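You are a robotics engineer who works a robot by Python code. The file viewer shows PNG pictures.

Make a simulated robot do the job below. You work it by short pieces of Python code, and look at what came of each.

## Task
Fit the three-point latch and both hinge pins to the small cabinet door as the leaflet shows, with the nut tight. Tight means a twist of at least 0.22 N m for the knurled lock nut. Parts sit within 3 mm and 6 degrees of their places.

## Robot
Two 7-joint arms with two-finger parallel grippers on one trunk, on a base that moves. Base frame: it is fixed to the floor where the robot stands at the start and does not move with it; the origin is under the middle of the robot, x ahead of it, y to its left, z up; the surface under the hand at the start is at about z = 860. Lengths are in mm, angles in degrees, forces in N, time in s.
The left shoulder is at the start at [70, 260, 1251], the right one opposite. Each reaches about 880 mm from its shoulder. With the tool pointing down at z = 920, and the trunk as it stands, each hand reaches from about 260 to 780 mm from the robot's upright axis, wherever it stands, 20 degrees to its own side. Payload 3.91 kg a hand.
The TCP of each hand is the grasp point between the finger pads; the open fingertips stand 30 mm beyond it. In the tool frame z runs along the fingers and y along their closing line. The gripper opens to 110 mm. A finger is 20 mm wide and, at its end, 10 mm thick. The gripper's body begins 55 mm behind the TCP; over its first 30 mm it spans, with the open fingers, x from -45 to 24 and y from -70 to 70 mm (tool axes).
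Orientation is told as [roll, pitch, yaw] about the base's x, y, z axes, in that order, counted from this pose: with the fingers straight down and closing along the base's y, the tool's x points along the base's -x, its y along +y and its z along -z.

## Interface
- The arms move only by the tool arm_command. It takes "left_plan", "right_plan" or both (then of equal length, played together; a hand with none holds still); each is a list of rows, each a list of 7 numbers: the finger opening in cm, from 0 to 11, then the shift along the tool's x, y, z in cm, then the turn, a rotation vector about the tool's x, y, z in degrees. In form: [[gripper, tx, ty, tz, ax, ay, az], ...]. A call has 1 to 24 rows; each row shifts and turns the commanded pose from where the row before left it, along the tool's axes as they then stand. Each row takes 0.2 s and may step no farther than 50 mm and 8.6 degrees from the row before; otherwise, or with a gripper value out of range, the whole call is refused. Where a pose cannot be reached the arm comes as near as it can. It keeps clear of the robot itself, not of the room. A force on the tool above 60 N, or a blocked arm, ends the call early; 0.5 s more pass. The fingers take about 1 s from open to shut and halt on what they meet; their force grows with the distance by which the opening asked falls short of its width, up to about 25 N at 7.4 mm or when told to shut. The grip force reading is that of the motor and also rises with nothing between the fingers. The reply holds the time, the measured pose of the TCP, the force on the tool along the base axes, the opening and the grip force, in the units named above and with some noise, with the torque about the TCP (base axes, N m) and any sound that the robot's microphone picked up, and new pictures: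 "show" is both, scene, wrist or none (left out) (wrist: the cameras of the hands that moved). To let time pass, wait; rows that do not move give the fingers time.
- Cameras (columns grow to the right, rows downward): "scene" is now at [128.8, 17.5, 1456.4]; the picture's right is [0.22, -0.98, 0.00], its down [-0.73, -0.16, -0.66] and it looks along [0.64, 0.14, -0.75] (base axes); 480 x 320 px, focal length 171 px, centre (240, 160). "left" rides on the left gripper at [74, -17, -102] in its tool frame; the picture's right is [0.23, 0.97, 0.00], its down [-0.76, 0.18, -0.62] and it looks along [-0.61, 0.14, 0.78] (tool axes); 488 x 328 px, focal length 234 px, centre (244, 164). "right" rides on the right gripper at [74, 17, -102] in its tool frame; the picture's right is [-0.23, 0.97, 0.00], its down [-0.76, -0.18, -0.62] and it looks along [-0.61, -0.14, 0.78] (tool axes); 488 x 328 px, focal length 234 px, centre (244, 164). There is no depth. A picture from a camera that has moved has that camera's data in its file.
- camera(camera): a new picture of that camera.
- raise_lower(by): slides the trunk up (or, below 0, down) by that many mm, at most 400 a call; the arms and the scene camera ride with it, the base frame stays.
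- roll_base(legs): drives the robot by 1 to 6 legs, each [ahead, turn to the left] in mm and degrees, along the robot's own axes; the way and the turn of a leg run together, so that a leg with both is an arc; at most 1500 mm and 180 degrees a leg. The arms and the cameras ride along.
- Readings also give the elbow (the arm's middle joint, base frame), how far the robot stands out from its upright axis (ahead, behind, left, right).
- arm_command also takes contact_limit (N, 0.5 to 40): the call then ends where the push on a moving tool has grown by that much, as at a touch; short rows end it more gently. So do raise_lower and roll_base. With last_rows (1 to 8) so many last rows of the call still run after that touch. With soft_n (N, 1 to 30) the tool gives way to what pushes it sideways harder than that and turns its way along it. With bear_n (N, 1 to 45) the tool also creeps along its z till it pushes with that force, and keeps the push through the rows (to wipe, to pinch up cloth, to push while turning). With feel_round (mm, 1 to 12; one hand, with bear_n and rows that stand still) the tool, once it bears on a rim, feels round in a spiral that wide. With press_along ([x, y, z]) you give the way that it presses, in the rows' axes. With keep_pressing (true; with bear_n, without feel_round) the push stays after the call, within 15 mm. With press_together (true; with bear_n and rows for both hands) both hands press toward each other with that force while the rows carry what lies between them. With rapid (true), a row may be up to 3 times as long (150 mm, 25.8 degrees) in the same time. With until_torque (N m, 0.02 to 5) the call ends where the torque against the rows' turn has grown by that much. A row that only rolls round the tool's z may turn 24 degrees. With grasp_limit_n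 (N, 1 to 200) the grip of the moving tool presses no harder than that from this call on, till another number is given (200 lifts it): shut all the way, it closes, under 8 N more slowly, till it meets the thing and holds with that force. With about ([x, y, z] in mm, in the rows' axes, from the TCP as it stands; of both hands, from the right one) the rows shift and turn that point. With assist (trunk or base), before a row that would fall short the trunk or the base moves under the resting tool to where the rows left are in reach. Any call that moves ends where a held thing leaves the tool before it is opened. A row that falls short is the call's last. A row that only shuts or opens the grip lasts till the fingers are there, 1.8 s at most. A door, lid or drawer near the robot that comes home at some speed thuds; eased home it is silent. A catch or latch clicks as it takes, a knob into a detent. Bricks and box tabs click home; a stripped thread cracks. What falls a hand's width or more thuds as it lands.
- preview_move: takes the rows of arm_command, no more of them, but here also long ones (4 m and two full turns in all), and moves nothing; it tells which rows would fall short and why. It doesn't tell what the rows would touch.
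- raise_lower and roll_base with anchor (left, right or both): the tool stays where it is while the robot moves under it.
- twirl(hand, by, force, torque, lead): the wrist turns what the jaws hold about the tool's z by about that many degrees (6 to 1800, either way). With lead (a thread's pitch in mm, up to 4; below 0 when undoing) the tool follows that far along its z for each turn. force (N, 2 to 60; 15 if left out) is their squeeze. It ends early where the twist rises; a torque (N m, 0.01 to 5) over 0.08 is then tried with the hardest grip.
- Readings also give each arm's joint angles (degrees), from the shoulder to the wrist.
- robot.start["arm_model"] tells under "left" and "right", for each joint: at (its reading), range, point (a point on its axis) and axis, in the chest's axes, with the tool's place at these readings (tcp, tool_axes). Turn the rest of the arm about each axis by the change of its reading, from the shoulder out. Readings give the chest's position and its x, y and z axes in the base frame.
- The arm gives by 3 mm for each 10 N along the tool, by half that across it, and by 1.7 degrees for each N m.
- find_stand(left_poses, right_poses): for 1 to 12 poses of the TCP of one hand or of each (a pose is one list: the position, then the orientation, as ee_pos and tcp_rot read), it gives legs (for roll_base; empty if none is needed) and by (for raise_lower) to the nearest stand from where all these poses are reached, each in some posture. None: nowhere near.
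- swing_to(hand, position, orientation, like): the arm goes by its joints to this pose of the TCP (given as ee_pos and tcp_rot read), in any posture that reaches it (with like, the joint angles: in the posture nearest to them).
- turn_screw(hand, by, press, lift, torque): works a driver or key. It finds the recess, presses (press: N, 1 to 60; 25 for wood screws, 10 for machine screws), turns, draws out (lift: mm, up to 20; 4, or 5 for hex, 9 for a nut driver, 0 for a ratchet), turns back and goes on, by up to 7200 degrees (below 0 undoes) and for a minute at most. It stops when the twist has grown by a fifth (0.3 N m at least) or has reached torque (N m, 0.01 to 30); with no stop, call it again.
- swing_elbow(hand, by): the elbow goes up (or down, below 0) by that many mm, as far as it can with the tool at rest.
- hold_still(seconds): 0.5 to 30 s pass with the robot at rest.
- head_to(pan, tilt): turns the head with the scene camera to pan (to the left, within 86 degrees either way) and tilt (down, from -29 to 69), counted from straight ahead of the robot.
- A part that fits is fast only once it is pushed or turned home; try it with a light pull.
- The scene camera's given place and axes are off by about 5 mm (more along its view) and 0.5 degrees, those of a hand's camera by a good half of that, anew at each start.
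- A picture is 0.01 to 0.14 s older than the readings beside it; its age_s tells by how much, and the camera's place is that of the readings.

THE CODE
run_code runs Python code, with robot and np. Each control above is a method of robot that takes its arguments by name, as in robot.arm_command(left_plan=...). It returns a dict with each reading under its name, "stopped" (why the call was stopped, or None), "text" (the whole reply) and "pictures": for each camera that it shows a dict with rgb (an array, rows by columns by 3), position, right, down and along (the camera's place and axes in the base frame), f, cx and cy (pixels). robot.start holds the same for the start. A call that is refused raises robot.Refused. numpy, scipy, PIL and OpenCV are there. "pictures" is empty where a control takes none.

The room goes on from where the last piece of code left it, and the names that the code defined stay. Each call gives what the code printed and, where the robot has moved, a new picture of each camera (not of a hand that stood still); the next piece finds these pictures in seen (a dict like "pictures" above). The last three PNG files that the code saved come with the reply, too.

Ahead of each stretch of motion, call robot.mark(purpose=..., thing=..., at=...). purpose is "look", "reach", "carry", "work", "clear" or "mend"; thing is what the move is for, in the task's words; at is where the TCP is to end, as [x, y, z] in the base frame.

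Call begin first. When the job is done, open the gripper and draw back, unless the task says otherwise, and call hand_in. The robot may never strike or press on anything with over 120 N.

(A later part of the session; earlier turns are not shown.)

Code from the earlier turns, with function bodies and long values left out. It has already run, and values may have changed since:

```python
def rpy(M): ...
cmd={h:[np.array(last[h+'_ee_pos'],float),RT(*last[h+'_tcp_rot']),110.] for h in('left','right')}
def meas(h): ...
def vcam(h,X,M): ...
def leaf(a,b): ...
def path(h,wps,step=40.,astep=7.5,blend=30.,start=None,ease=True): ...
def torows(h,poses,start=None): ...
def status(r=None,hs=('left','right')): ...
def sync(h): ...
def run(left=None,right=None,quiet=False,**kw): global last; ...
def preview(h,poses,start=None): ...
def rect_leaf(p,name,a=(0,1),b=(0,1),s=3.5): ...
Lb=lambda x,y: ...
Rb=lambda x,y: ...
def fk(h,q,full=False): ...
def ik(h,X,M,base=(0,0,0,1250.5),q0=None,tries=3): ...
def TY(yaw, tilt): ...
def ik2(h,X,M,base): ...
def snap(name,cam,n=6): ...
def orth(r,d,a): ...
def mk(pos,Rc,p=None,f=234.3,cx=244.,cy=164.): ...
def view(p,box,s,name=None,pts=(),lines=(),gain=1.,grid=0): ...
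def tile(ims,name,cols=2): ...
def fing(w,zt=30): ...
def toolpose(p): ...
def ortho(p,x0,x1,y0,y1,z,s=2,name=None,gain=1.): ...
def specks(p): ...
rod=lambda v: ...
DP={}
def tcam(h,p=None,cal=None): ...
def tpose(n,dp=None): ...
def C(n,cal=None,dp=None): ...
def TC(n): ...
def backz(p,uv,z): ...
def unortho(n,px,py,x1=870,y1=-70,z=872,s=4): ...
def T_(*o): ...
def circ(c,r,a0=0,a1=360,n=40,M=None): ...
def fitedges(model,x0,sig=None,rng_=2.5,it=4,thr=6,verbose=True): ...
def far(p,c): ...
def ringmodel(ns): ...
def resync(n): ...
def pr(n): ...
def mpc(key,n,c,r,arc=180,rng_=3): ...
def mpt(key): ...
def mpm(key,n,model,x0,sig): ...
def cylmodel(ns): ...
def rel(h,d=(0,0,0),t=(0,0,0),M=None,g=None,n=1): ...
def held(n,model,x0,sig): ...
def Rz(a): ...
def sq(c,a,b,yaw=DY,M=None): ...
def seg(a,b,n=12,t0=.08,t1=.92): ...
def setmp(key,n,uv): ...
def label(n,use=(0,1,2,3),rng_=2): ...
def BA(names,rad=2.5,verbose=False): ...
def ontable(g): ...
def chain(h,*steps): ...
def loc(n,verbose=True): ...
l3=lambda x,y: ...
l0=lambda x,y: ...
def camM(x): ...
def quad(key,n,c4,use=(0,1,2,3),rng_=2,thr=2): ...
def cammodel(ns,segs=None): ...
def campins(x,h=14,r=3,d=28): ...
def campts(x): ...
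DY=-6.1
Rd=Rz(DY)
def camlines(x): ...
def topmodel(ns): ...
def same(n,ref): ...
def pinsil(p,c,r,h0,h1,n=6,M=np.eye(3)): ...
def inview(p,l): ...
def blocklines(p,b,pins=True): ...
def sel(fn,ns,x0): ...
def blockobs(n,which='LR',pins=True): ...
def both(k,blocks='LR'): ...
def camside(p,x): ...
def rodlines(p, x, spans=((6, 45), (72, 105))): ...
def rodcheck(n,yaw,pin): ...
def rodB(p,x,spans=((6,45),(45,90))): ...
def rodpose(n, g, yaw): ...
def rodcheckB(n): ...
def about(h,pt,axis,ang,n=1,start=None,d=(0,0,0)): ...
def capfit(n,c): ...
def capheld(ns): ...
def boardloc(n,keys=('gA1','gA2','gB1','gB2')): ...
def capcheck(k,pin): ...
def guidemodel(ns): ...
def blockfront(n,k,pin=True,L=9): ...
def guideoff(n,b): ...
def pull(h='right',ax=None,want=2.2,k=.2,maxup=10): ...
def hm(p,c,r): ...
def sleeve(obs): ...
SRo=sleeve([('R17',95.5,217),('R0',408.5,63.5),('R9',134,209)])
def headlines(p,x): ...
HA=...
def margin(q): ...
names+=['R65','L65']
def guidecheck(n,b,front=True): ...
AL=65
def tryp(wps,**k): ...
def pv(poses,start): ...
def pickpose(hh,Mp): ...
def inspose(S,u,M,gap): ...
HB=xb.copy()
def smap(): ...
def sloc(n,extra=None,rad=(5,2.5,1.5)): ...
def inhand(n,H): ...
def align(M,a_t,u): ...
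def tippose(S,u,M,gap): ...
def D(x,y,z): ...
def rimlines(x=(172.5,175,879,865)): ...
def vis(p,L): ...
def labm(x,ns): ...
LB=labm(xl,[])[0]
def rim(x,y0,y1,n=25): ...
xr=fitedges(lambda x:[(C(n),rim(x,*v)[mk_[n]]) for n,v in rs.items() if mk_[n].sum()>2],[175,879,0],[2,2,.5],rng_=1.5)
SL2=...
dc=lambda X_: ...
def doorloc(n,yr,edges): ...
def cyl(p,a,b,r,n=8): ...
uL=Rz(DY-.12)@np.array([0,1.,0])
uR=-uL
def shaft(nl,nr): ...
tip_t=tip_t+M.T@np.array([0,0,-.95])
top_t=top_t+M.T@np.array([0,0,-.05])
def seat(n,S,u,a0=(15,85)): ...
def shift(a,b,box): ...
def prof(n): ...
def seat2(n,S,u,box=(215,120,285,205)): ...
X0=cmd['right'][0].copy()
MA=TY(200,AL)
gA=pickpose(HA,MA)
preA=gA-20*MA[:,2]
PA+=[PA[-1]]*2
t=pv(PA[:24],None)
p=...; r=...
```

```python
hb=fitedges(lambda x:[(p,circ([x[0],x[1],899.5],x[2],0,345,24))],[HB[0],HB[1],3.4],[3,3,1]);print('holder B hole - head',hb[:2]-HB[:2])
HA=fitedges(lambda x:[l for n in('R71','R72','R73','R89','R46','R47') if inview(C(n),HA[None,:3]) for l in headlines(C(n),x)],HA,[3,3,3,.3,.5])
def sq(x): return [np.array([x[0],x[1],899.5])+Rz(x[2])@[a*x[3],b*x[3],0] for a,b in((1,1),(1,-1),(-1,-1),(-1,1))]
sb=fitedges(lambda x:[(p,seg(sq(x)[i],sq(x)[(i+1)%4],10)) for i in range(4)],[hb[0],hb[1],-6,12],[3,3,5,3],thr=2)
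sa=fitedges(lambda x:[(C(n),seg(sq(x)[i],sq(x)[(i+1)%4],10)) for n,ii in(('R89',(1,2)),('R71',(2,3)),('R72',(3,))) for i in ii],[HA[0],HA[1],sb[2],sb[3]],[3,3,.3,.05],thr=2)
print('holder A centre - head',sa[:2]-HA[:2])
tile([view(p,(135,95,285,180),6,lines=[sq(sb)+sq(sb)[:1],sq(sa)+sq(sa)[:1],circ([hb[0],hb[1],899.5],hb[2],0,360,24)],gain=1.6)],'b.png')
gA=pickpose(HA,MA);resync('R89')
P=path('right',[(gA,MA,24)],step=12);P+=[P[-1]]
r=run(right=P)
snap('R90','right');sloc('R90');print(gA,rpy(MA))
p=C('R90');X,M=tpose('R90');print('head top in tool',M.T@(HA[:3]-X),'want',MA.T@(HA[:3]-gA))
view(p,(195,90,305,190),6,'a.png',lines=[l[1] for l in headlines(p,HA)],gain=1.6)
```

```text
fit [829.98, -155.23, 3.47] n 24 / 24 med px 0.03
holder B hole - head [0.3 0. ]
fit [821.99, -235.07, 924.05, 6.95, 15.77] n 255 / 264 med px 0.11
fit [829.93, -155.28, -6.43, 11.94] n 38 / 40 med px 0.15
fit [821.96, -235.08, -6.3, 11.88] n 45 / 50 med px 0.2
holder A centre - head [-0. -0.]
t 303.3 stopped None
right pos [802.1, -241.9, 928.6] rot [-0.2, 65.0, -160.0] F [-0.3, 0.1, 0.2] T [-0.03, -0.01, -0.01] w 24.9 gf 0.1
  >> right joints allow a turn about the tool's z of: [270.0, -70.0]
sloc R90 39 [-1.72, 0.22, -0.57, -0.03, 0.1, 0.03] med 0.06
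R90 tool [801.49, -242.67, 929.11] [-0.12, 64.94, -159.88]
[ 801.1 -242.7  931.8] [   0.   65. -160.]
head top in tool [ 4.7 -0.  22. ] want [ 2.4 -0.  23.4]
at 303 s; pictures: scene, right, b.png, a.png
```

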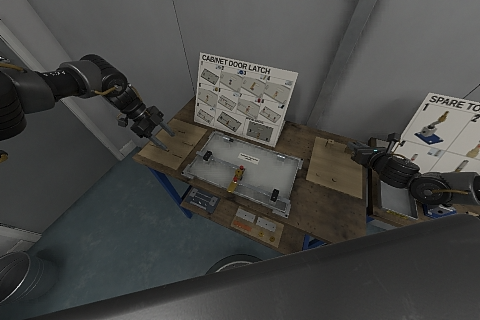

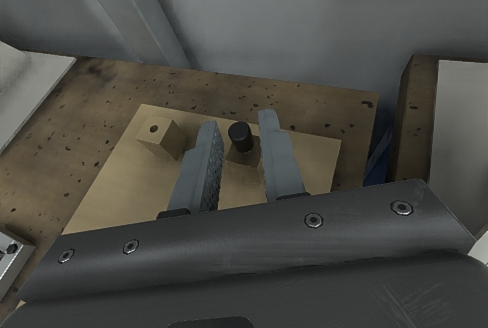

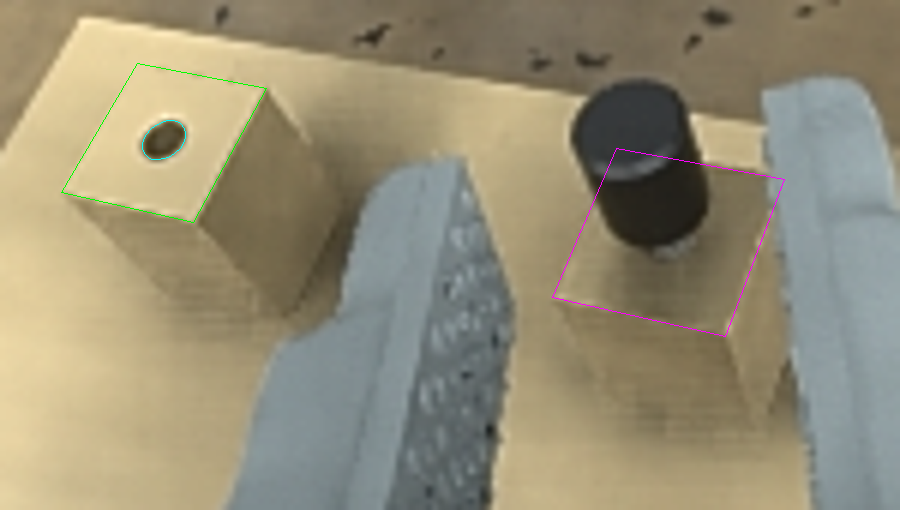

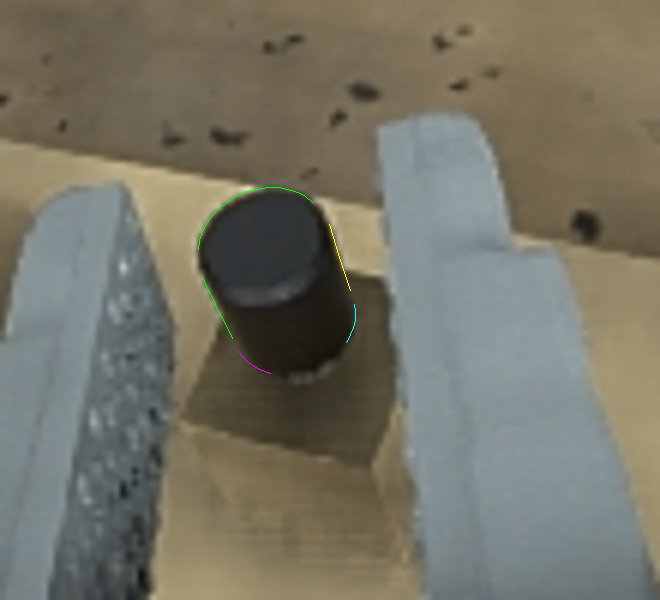

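```python
d=(gA-X)*.85
r=run(right=chain('right',dict(d=d),dict(n=1),dict(g=0),dict(n=2)))
snap('R91','right');sloc('R91')
p=C('R91');X,M=tpose('R91');print('head top in tool',M.T@(HA[:3]-X),'want',MA.T@(HA[:3]-gA))
topB,tipB=top_t.copy(),tip_t.copy()
top_t,tip_t,im=inhand('R91',HA);print(top_t,tip_t,'B:',topB,tipB)
tile([im,view(C('R73'),(205,100,285,180),9,gain=1.8)],'a.png')
```

```text
t 304.8 stopped None
right pos [803.1, -242.1, 931.3] rot [-0.2, 65.0, -160.0] F [1.0, -0.1, -0.4] T [0.01, 0.01, -0.04] w 12.5 gf 25.1
  >> left_mean force: [-0.02, -0.2, 0.32]
  >> right_mean force: [-0.2, -0.36, -0.09]
  >> right joints allow a turn about the tool's z of: [270.0, -70.0]
sloc R91 38 [-0.02, -0.25, -0.1, -0.04, -0.01, 0.04] med 0.06
R91 tool [801.47, -243.22, 931.88] [-0.15, 64.92, -159.93]
head top in tool [ 2.3 -0.6 23.3] want [ 2.4 -0.  23.4]
fit [821.99, -235.66] n 20 / 20 med px 0.08
shift [-0.  -0.6  0. ]
[ 2.2  0.  23.1] [-47.1  -0.5  46.4] B: [ 2.5  0.1 24.2] [-46.7   0.1  46.9]
at 305 s; pictures: scene, right, a.png
```

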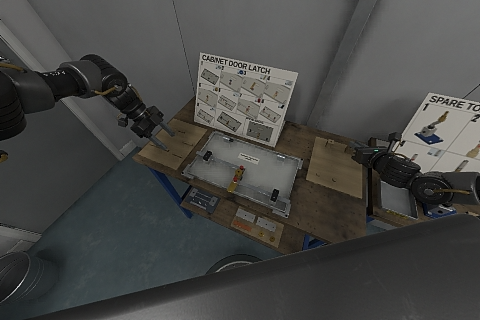

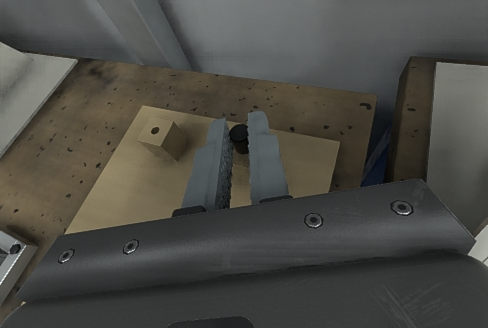

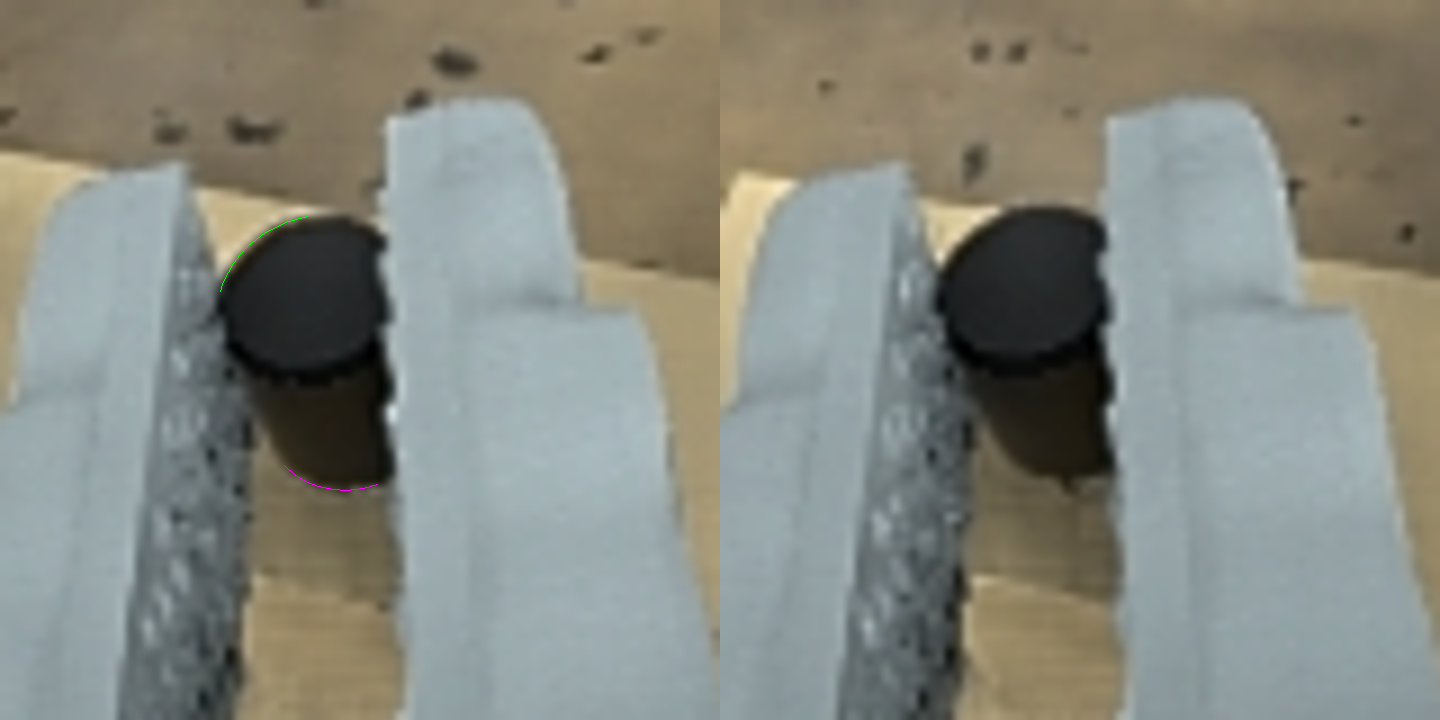

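```python
tip_t[1]=0.05;a_t=(tip_t-top_t)/np.linalg.norm(tip_t-top_t)
ns=[n for n in names if n[0]=='R' and inview(C(n),SRo[None,:3]) and np.dot(C(n)['position']-SRo[:3],uR)>100 and np.linalg.norm(C(n)['position']-SRo[:3])<330];print(ns)
SRo2=fitedges(lambda x:[l for n in ('R9','R17','R64') for l in hm(C(n),x[:3],x[3])],SRo,rng_=1.5)
print(SRo2[:3]-30*uR,SL2[:3]+220*uR)
SR2=np.r_[(SRo2[:3]-30*uR+SL2[:3]+220*uR)/2,3.2];print(dc(SR2))
MRa=align(TY(DY-.12+270,-25),a_t,uR);print(rpy(MRa))
hov=tippose(SR2,uR,MRa,12)+[0,0,3]
robot.mark(purpose='carry',thing='second hinge pin',at=[float(v) for v in hov])
resync('R91')
r=run(right=chain('right',dict(d=(0,.3,3)),dict(d=(0,0,42),n=7)),soft_n=1.5)
snap('R92','right')
P=path('right',[((793,-228,1000),TY(203,60),None),((735,-70,1015),TY(235,20),None),((706,95,970),TY(258,-17),None),(hov+[0,0,14]-uR*4,MRa,None),(hov,MRa,None)],step=45);P+=[P[-1]]*2
t=pv(P,None);print(len(P),t)
for q,M,g_ in P[::2]: print(q.round(0),(q+M@tip_t).round(0),(q+M@[74,17,-102]).round(0))
if 'every row' in t and r['right_grip_width']>11:
    r=run(right=P)
    snap('R93','right');pr('R93');print(hov)
    view(C('R93'),(0,0,488,328),2.5,'a.png',pts=[SR2[:3],*LB],lines=[rim(xr,-50,30)],gain=1.2)
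    tile([view(C(n),(205,100,285,190),6,gain=1.8) for n in('R91','R92','R93')],'b.png',3)
```

```text
['R9', 'R17', 'R64']
fit [690.93, 19.51, 886.69, 3.07] n 72 / 72 med px 0.1
[694.2  49.3 886.7] [694.   49.  887.1]
[ 150.7 -110.3  886.9]
[  0.  -25.3 -96.3]
t 307.0 stopped None
right pos [803.1, -242.2, 974.9] rot [-0.3, 65.0, -160.1] F [-0.1, -0.1, -0.2] T [-0.03, 0.0, 0.01] w 12.5 gf 24.9
  >> right joints allow a turn about the tool's z of: [270.0, -70.0]
19 every row is in reach
[ 796. -232.  993.] [ 813. -226.  929.] [ 752. -269. 1106.]
[ 779. -189. 1004.] [ 784. -188.  938.] [ 758. -215. 1126.]
[ 762. -144. 1008.] [ 758. -151.  942.] [ 764. -156. 1135.]
[ 746.  -99. 1012.] [ 734. -116.  949.] [ 768.  -93. 1137.]
[ 732.  -51. 1010.] [715. -79. 952.] [ 768.  -22. 1128.]
[722.   4. 995.] [705. -37. 946.] [ 763.   60. 1101.]
[712.  59. 980.] [698.   7. 941.] [ 753.  140. 1069.]
[704. 111. 948.] [695.  51. 922.] [ 738.  212. 1017.]
[702. 123. 912.] [695.  61. 890.] [731. 231. 972.]
[702. 123. 912.] [695.  61. 890.] [731. 231. 972.]
t 311.2 stopped None
right pos [702.4, 123.1, 912.0] rot [0.3, -25.4, -96.6] F [-0.2, 0.7, -0.3] T [0.01, 0.0, 0.0] w 12.5 gf 25.5
  >> left_mean force: [-0.04, 0.05, -0.02]
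  >> right_mean force: [-0.05, -0.27, -0.05]
  >> right joints allow a turn about the tool's z of: [260.0, -90.0]
R93 tool [702.4, 123.1, 913.32] [0.42, -25.38, -96.39]
[702.2 123.2 911.7]
at 311 s; pictures: scene, right, a.png, b.png
```

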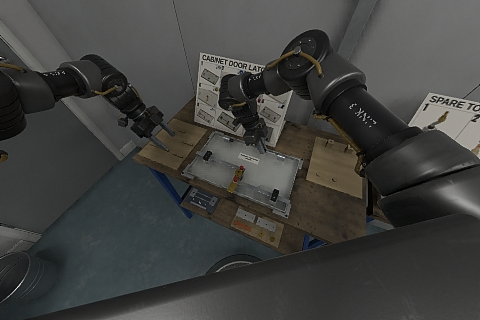

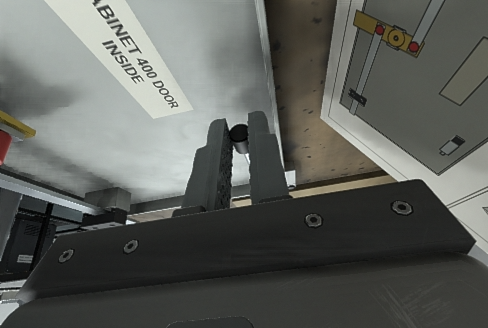

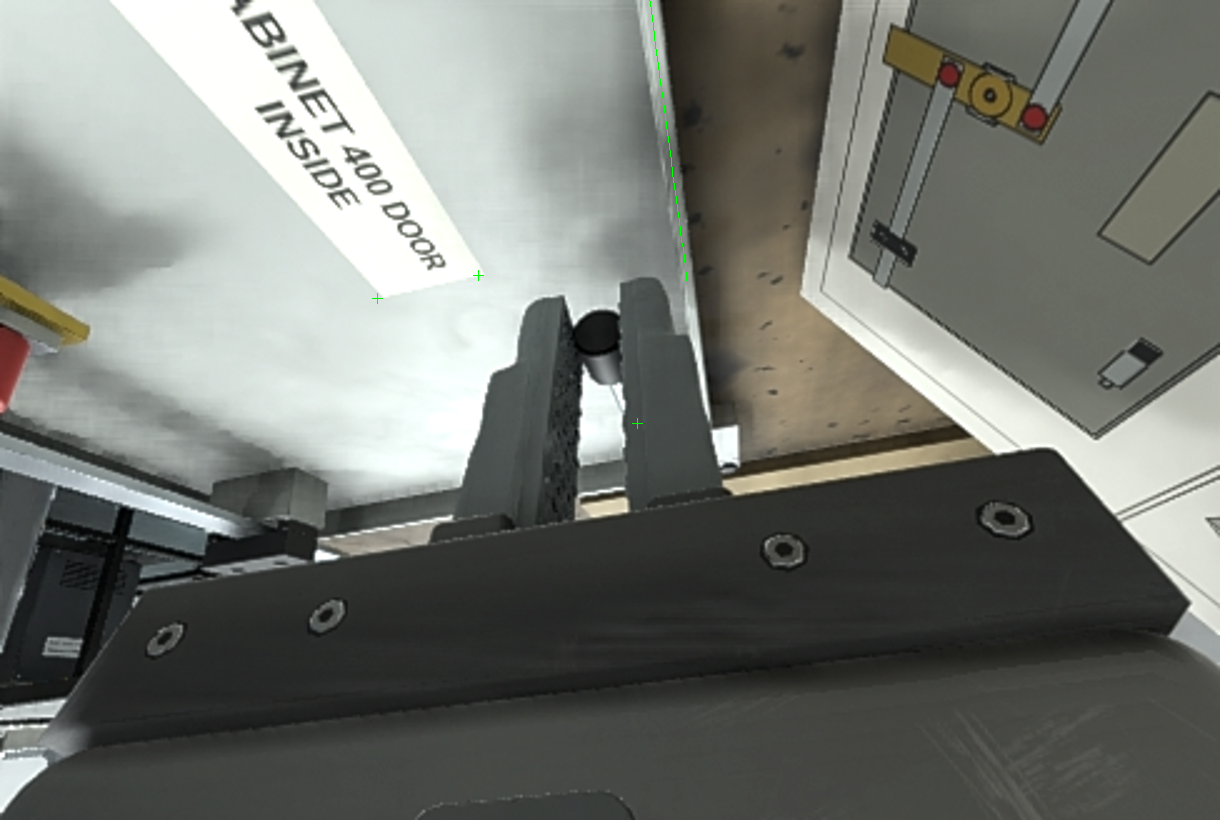

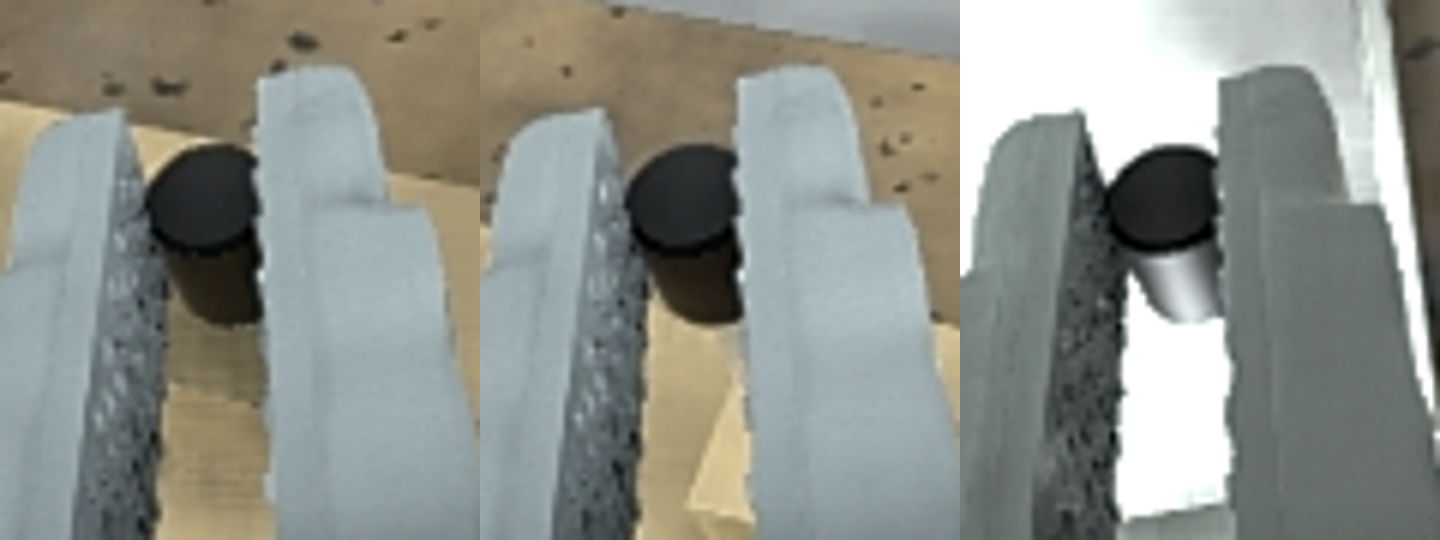

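```python
DP['R93']=np.array([-2.2,0,0,0,0,0.])
Ls=doorloc('R93',[(-45,35)],(0,1,2));print(dc(SR2))
X,M=tpose('R93');p=C('R93')
view(p,(30,0,330,215),4.5,'a.png',lines=Ls,gain=1.)
Mx=np.c_[np.cross(uR,[0,0,1.]),[0,0,1.],-uR]
tile([view(p,(225,140,265,200),14,lines=cyl(p,X+M@(top_t+a_t*16),X+M@tip_t,3)+[circ(SR2[:3],7,0,360,24,M=Mx)],gain=1.),view(p,(225,140,265,200),14,gain=1.)],'b.png')
```

```text
fit [-1.56, 0.31, 0.22, -0.0, -0.01, -0.01] n 104 / 104 med px 0.11
R93 tool [700.84, 123.41, 913.54] [0.43, -25.39, -96.4]
tool door [149.54, -35.75, 913.54] top [149.67, -43.7, 891.72] tip [149.6, -98.25, 891.8]
[ 150.7 -110.3  886.9]
at 311 s; pictures: a.png, b.png
```

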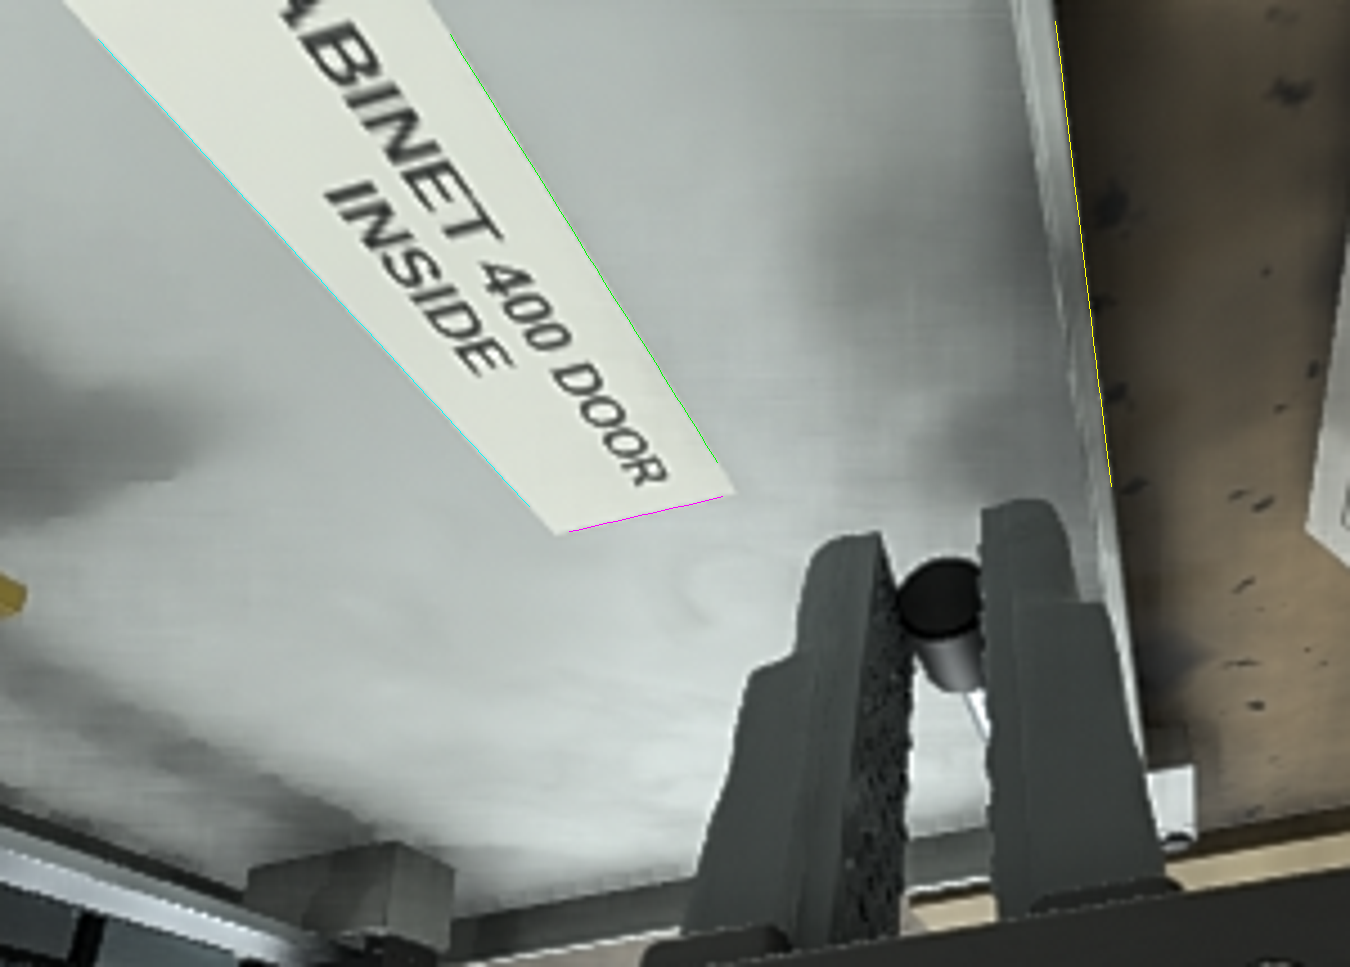

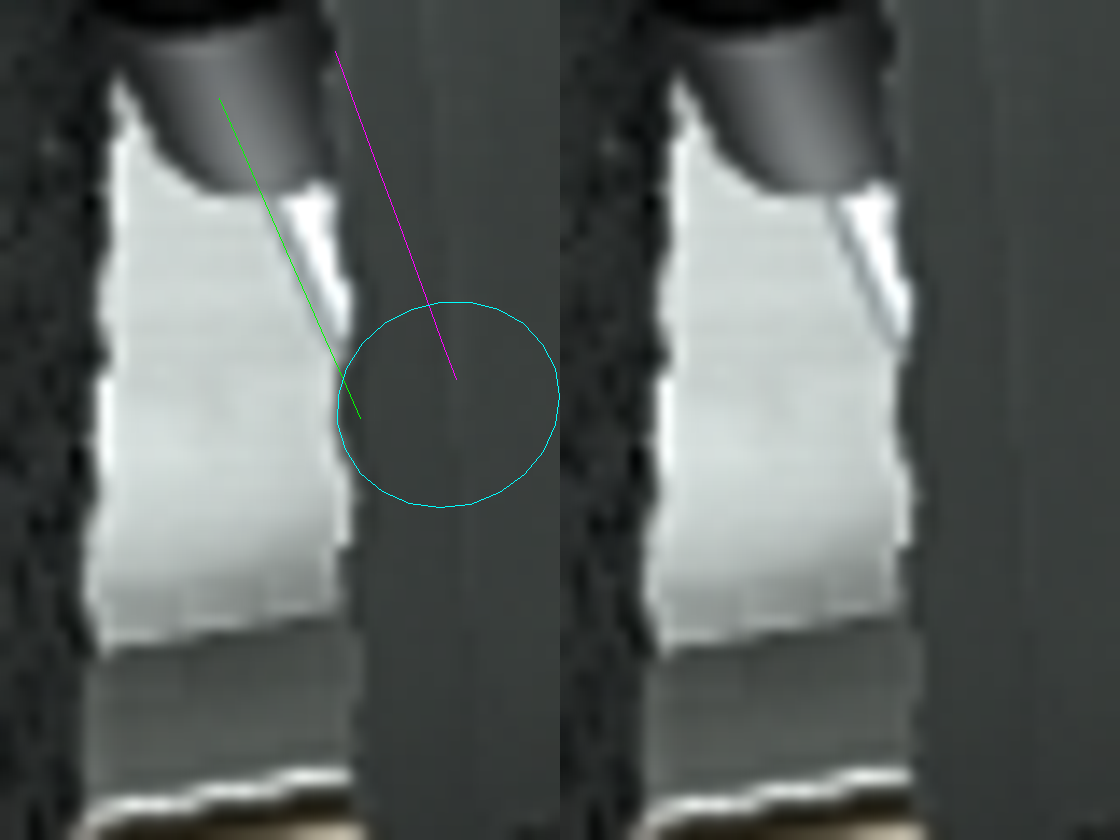

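```python
def doorloc(n,yr,edges,inits=((0,0,0),(-2,0,0),(-2,1.5,0),(-2,-1.5,0))):
    best=None;p0=C(n,None,{n:np.zeros(6)});X0_,M0_=tpose(n,{n:np.zeros(6)})
    import io,contextlib,re
    for ini in inits:
        DP[n]=np.r_[ini,0,0,0.];p=C(n)
        Ls=[vis(p,seg(LB[i],LB[(i+1)%4],40 if i%2==0 else 14)) for i in edges]+[vis(p,rim(xr,*y,n=40)) for y in yr];Ls=[L for L in Ls if len(L)>2]
        m=lambda d:[(p0,(L-X0_-d[:3])@rod(d[3:])+X0_) for L in Ls]
        b=io.StringIO()
        with contextlib.redirect_stdout(b): d=fitedges(m,DP[n],[3,3,3,.05,.05,.2],rng_=3.5,it=6,thr=2)
        s=b.getvalue();sc=int(re.search(r' n (\d+)',s).group(1))/sum(map(len,Ls))-float(s.split()[-1])
        if best is None or sc>best[0]:best=(sc,d,s,Ls)
    DP[n]=best[1];print(best[2].strip());pr(n)
    X,M=tpose(n);print('tool door',dc(X).round(2).tolist(),'top',dc(X+M@top_t).round(2).tolist(),'tip',dc(X+M@tip_t).round(2).tolist())
    return best[3]
Ls=doorloc('R93',[(-45,35)],(0,1,2));resync('R93')
tgt=tippose(SR2,uR,MRa,3.2);d=Rd.T@(tgt-cmd['right'][0]);print(d);tgt=cmd['right'][0]+Rd@(d*[.8,1,1])
P=path('right',[(tgt,MRa,None)],step=6);P+=[P[-1]]*2
r=run(right=P)
snap('R94','right');Ls=doorloc('R94',[(-52,28)],(0,1,2));print(dc(SR2))
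X,M=tpose('R94');p=C('R94')
tile([view(p,(225,140,265,200),14,lines=cyl(p,X+M@(top_t+a_t*16),X+M@tip_t,3)+[circ(SR2[:3],7,0,360,24,M=Mx)],gain=1.),view(p,(225,140,265,200),14,gain=1.)],'b.png')
```

```text
fit [-1.6, 0.28, 0.22, 0.0, -0.01, -0.05] n 118 / 118 med px 0.09
R93 tool [700.8, 123.38, 913.54] [0.43, -25.38, -96.45]
tool door [149.5, -35.79, 913.54] top [149.63, -43.73, 891.72] tip [149.52, -98.29, 891.79]
[ 1.3 -8.8 -4.8]
t 312.4 stopped None
right pos [704.9, 114.1, 904.9] rot [-0.5, -25.0, -96.2] F [1.1, 0.2, -0.3] T [0.0, -0.01, -0.01] w 12.5 gf 25.5
  >> left_mean force: [0.22, 0.18, 0.05]
  >> right_mean force: [-0.08, 0.07, 0.19]
  >> right joints allow a turn about the tool's z of: [260.0, -90.0]
fit [-0.86, 1.44, 0.17, 0.01, -0.01, 0.08] n 110 / 110 med px 0.1
R94 tool [702.53, 114.36, 907.77] [-0.47, -25.13, -96.08]
tool door [152.18, -44.57, 907.77] top [151.99, -52.42, 885.91] tip [151.87, -106.98, 885.75]
[ 150.7 -110.3  886.9]
at 312 s; pictures: scene, right, b.png
```

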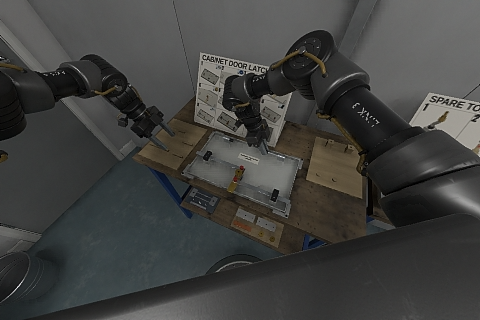

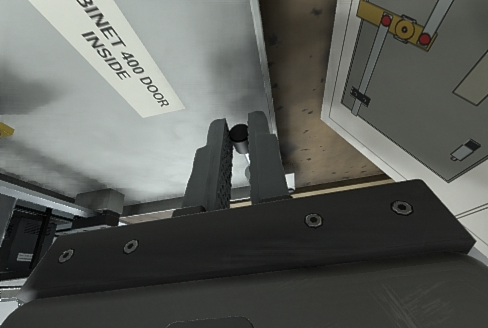

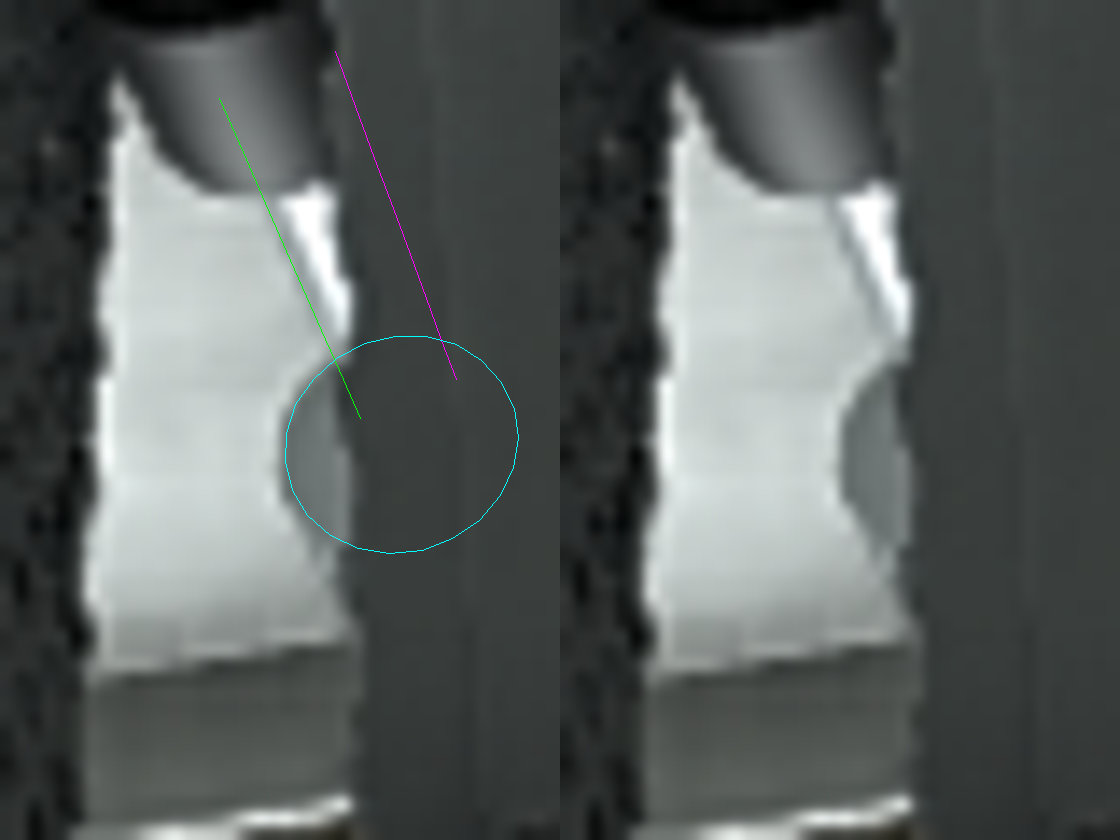

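```python
resync('R94');d=Rd.T@(tippose(SR2,uR,M,2.0)-X);print(d)
r=run(right=chain('right',dict(d=Rd@(d*[.8,1,.85])),dict(n=2)))
snap('R95','right');Ls=doorloc('R95',[(-52,28)],(0,1,2));print(dc(SR2))
```

```text
[-1.2 -1.3  1.2]
t 313.1 stopped None
right pos [702.3, 114.0, 905.7] rot [-0.5, -25.1, -96.2] F [-0.5, -0.1, -0.4] T [-0.03, -0.03, 0.0] w 12.5 gf 25.0
  >> left_mean force: [0.32, -0.24, -0.25]
  >> right_mean force: [-0.39, -0.3, -0.55]
  >> right joints allow a turn about the tool's z of: [260.0, -90.0]
fit [-1.37, 1.11, 0.05, 0.0, -0.01, 0.0] n 107 / 107 med px 0.09
R95 tool [701.59, 112.73, 908.58] [-0.44, -25.01, -96.1]
tool door [151.42, -46.3, 908.58] top [151.24, -54.1, 886.71] tip [151.11, -108.65, 886.43]
[ 150.7 -110.3  886.9]
at 313 s; pictures: scene
```

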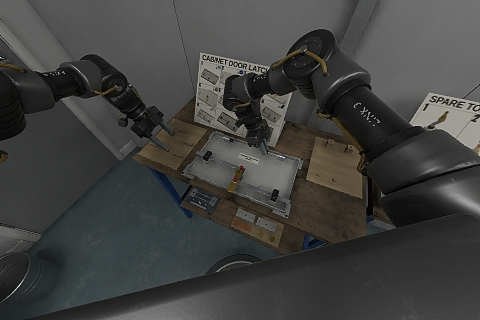

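```python
fin=tippose(SR2,uR,MRa,-38.8)
robot.mark(purpose='work',thing='second hinge pin',at=[float(v) for v in fin])
r=run(right=chain('right',dict(d=uR*.8+Rd@[-.45,0,.55]),dict(d=uR*6,n=4),dict(d=uR*26,n=6)),contact_limit=3.5)
print(r.get('heard'))
snap('R96','right');X,M=tpose('R96');y=dc(X)[1];Ls=doorloc('R96',[(y-6,y+74)],(0,1,2));X,M=tpose('R96')
tile([view(C(n),(205,100,285,190),7,gain=1.3) for n in('R95','R96')],'a.png')
```

```text
t 315.8 stopped None
right pos [699.1, 81.1, 906.0] rot [-0.5, -25.1, -96.1] F [1.1, 0.4, 0.2] T [-0.02, -0.03, 0.04] w 12.5 gf 25.5
  >> right joints allow a turn about the tool's z of: [250.0, -100.0]
None
fit [-1.25, -0.58, 0.64, 0.0, -0.0, -0.05] n 76 / 76 med px 0.1
R96 tool [697.16, 80.3, 908.88] [-0.33, -25.13, -96.02]
tool door [150.45, -79.0, 908.88] top [150.33, -86.85, 887.02] tip [150.33, -141.41, 886.86]
at 316 s; pictures: scene, right, a.png
```

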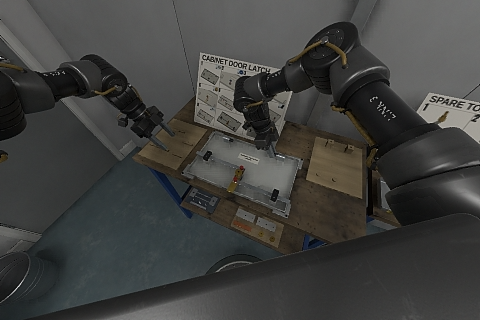

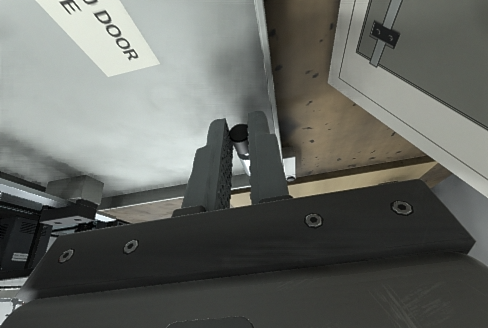

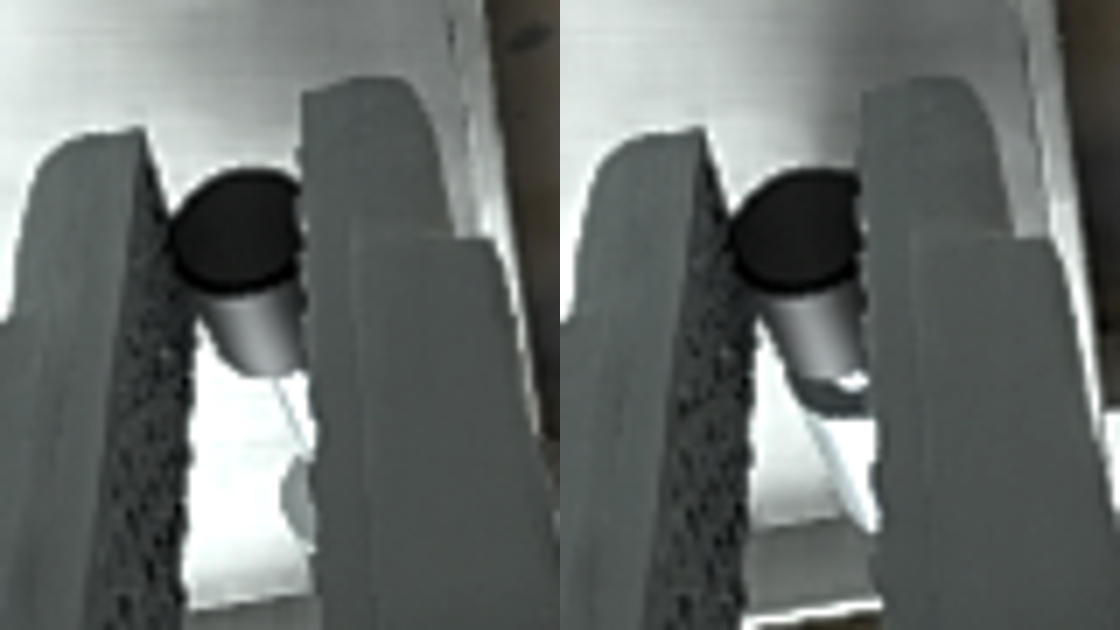

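```python
r=run(right=chain('right',dict(d=uR*3+Rd@[.25,0,0]),dict(d=uR*5.5,n=3)),contact_limit=4)
print(r.get('heard'))
pa=[float(v) for v in cmd['right'][1].T@uR]
r=run(right=chain('right',dict(d=uR*2.5,n=2),dict(n=6)),bear_n=17,press_along=pa);print(r.get('heard'))
snap('R97','right');X,M=tpose('R97');y=dc(X)[1];Ls=doorloc('R97',[(y-6,y+74)],(0,1,2));X,M=tpose('R97')
tile([view(C(n),(205,100,285,190),7,gain=1.3) for n in('R96','R97')],'a.png')
```

```text
t 317.4 stopped stopped in row 4 (right hand): the force on the tool changed by as much as was asked; the commanded pose now lies on the row's line, as far along as the tool got
right pos [698.4, 72.7, 907.2] rot [-0.5, -25.1, -96.2] F [1.1, 0.3, 0.7] T [-0.02, -0.01, 0.03] w 12.5 gf 24.6
  >> right joints allow a turn about the tool's z of: [250.0, -100.0]
  >> stopped in row 4 (right hand): the force on the tool changed by as much as was asked; the commanded pose now lies on the row's line, as far along as the tool got
None
t 319.4 stopped None
right pos [697.7, 69.7, 907.4] rot [-0.4, -24.0, -95.9] F [3.1, 17.9, -1.3] T [0.37, -0.03, 0.0] w 12.5 gf 25.4
  >> left_mean force: [-0.17, 0.15, -0.01]
  >> right_mean force: [2.16, 15.17, 0.21]
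  >> right joints allow a turn about the tool's z of: [250.0, -100.0]
None
fit [0.14, 0.78, -0.01, -0.0, -0.0, 0.04] n 61 / 61 med px 0.1
R97 tool [696.01, 70.34, 909.04] [-0.44, -23.93, -95.8]
tool door [150.37, -89.03, 909.04] top [150.24, -96.42, 887.02] tip [150.39, -150.96, 885.72]
at 319 s; pictures: scene, right, a.png
```

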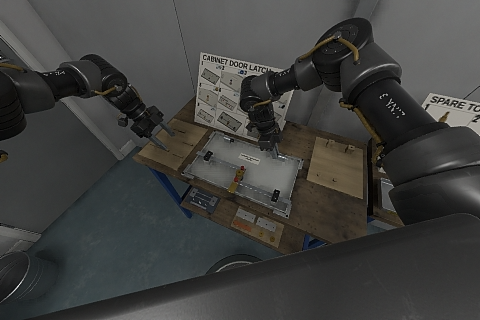

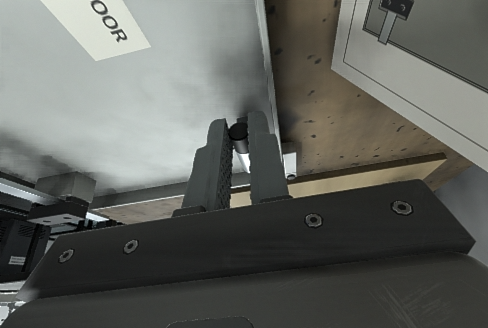

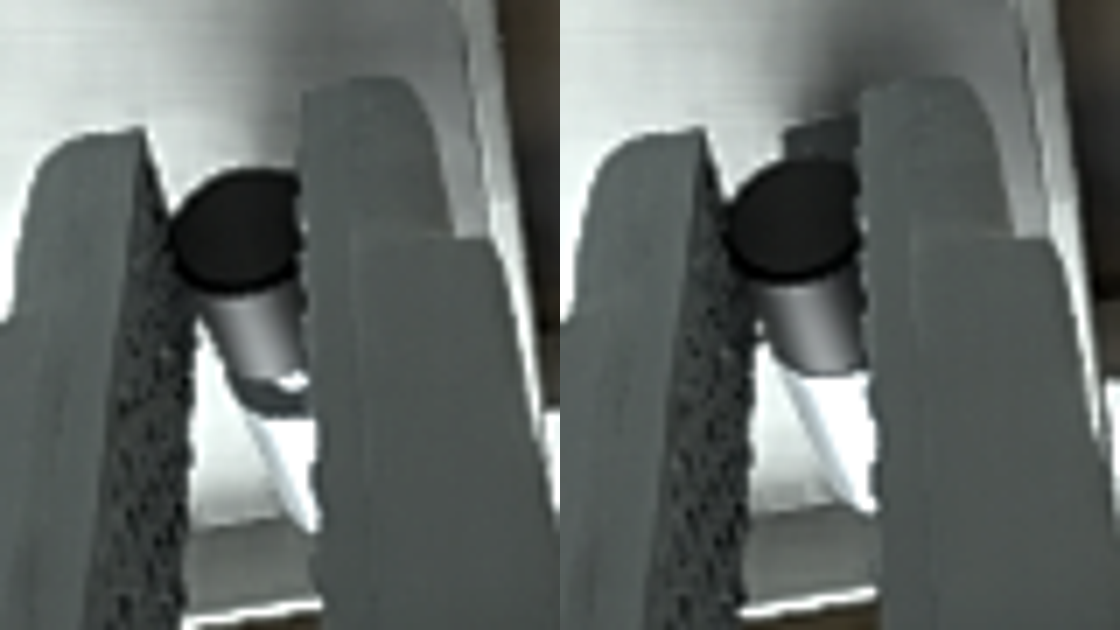

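```python
sync('right');X0=cmd['right'][0].copy()
robot.mark(purpose='clear',thing='second hinge pin',at=[float(v) for v in X0-uR*18+[0,0,30]])
r=run(right=chain('right',dict(d=-uR*7,n=2),dict(n=1)))
r=run(right=chain('right',dict(g=17.5),dict(n=1),dict(d=-uR*8+[0,0,9],n=2),dict(d=-uR*12+[0,0,20],g=32,n=2),dict(n=1)));print(r.get('heard'))
snap('R98','right');X,M=tpose('R98');y=dc(X)[1];Ls=doorloc('R98',[(y-30,y+60)],(0,1,2))
def seat3(n,S,u,box=(212,85,282,175),gain=1.2):
    p=C(n);Mx=np.c_[np.cross(u,[0,0,1.]),[0,0,1.],-u]
    def m(x):
        c=S[:3]+u*x[0]+Mx[:,0]*x[2]
        return [(p,circ(c,7.4,40,140,12,M=Mx)),(p,circ(c+u*30,7.4,25,150,10,M=Mx)),(p,circ(c-u*(x[1]+15.5),6.7,-150,-10,12,M=Mx))]+[(p,L) for L in cyl(p,c-u*(x[1]+13),c-u*(x[1]+2),7)]
    x=fitedges(m,[0,0,0],[3,3,3],rng_=2.5,thr=3)
    return [view(p,box,10,gain=gain,lines=[l[1] for l in m(x)]),view(p,box,10,gain=gain)]
tile(seat3('R98',SR2,uR),'a.png');_=seat3('R88',SL2,uL)
```

```text
t 320.4 stopped None
right pos [697.7, 70.1, 907.1] rot [-0.4, -24.8, -96.2] F [1.5, 5.1, -0.1] T [0.14, 0.03, 0.01] w 12.5 gf 25.0
  >> right joints allow a turn about the tool's z of: [250.0, -100.0]
t 322.9 stopped None
right pos [699.5, 88.4, 933.5] rot [-0.2, -25.2, -96.3] F [0.0, -0.5, -0.2] T [0.0, 0.0, 0.0] w 31.6 gf 0.0
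  >> right joints allow a turn about the tool's z of: [250.0, -100.0]
None
fit [0.16, 2.14, 0.22, 0.0, -0.0, 0.07] n 66 / 66 med px 0.09
R98 tool [698.45, 89.85, 936.69] [-0.25, -25.32, -96.18]
tool door [150.73, -69.38, 936.69] top [150.62, -77.3, 914.86] tip [150.49, -131.85, 914.88]
fit [0.8, 0.81, 0.03] n 46 / 50 med px 0.19
fit [0.09, 0.28, 0.01] n 47 / 50 med px 0.2
at 323 s; pictures: scene, right, a.png
```

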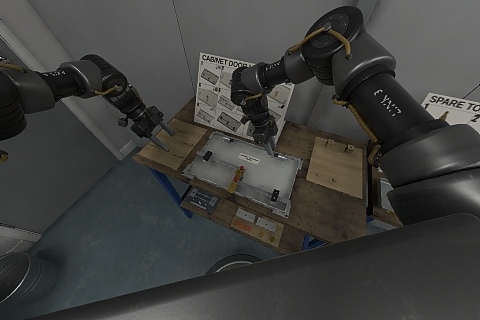

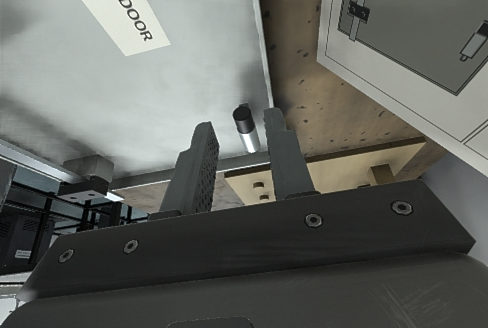

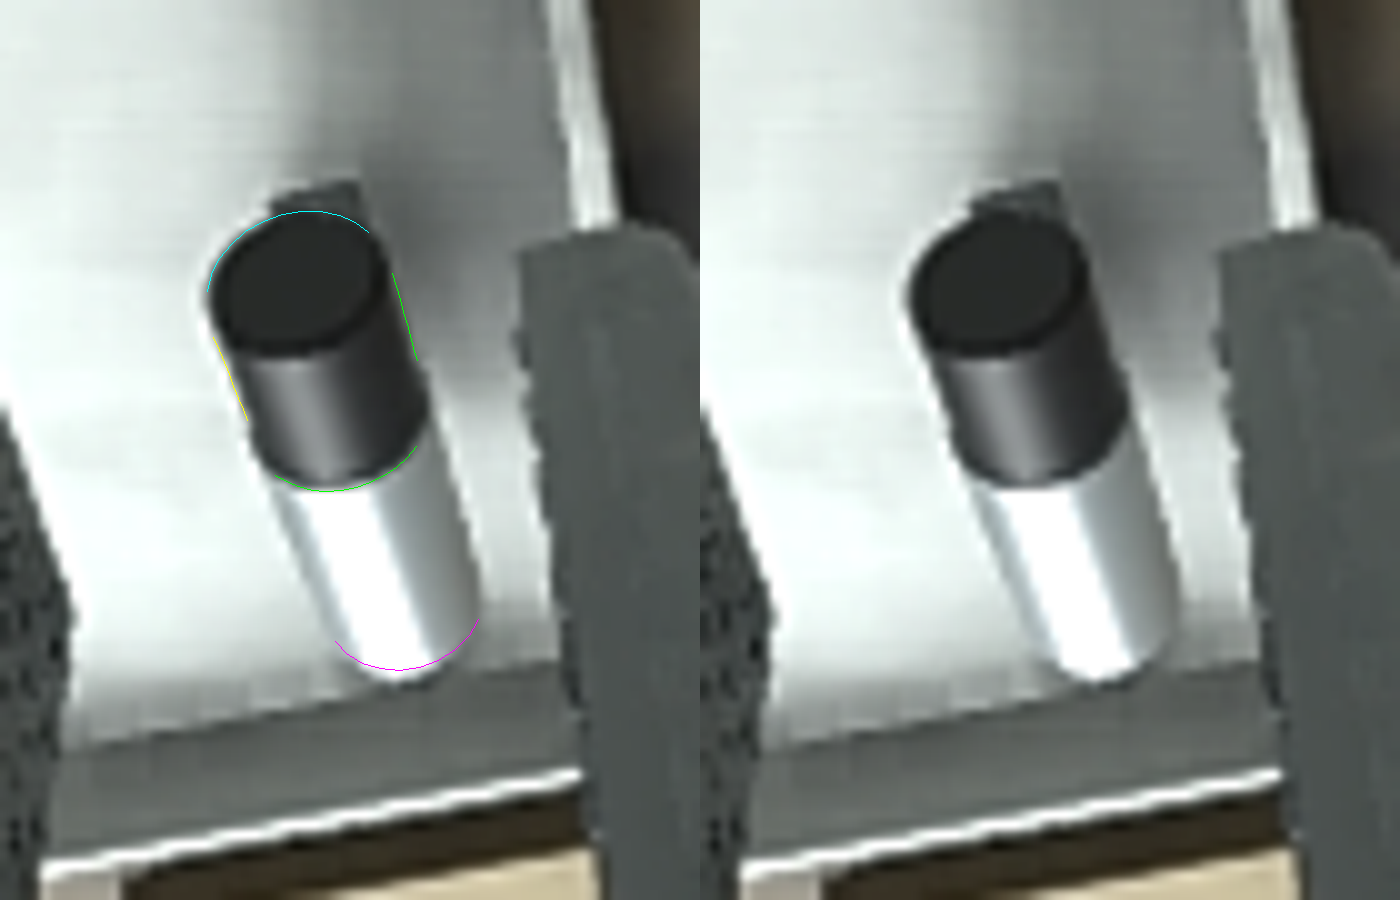

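```python
resync('R98');X0=cmd['right'][0].copy();endR=np.array([590,70,1100.])
PR=path('right',[(X0+[-8,5,45],TY(260,-20),40),(endR,TY(205,25),60)],step=45);PR+=[PR[-1]]
PL=path('left',[((570,500,1080),TY(-85,-12),60)],step=18)
t=robot.preview_move(right_plan=torows('right',PR),left_plan=torows('left',PL+[PL[-1]]*(len(PR)-len(PL))))['text'];print(len(PR),t)
if 'every row' in t:
    robot.mark(purpose='clear',thing='cabinet door',at=[float(v) for v in endR])
    r=run(left=PL,right=PR);print(r.get('heard'))
    snap('R99','right');snap('L99','left');snap('S99','scene')
    view(C('R99'),(0,0,488,260),3.2,gain=1.3).rotate(180).save('a.png')
    view(C('L99'),(120,60,380,230),5,gain=1.3).rotate(180).save('b.png')
    view(C('S99'),(120,40,380,260),5,'c.png',gain=1.3)
```

```text
13 every row is in reach
t 325.9 stopped None
left pos [570.7, 499.7, 1082.9] rot [0.3, -12.0, -84.9] F [0.3, -0.7, -0.1] T [0.03, 0.01, -0.04] w 60.1 gf 0.1
right pos [590.6, 69.8, 1097.4] rot [-0.2, 25.1, -154.8] F [0.5, 0.2, 0.5] T [0.03, 0.02, -0.01] w 60.6 gf 0.1
  >> left joints allow a turn about the tool's z of: [220.0, -150.0]
  >> right joints allow a turn about the tool's z of: [140.0, -200.0]
None
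at 326 s; pictures: scene, right, left, a.png, b.png, c.png
```

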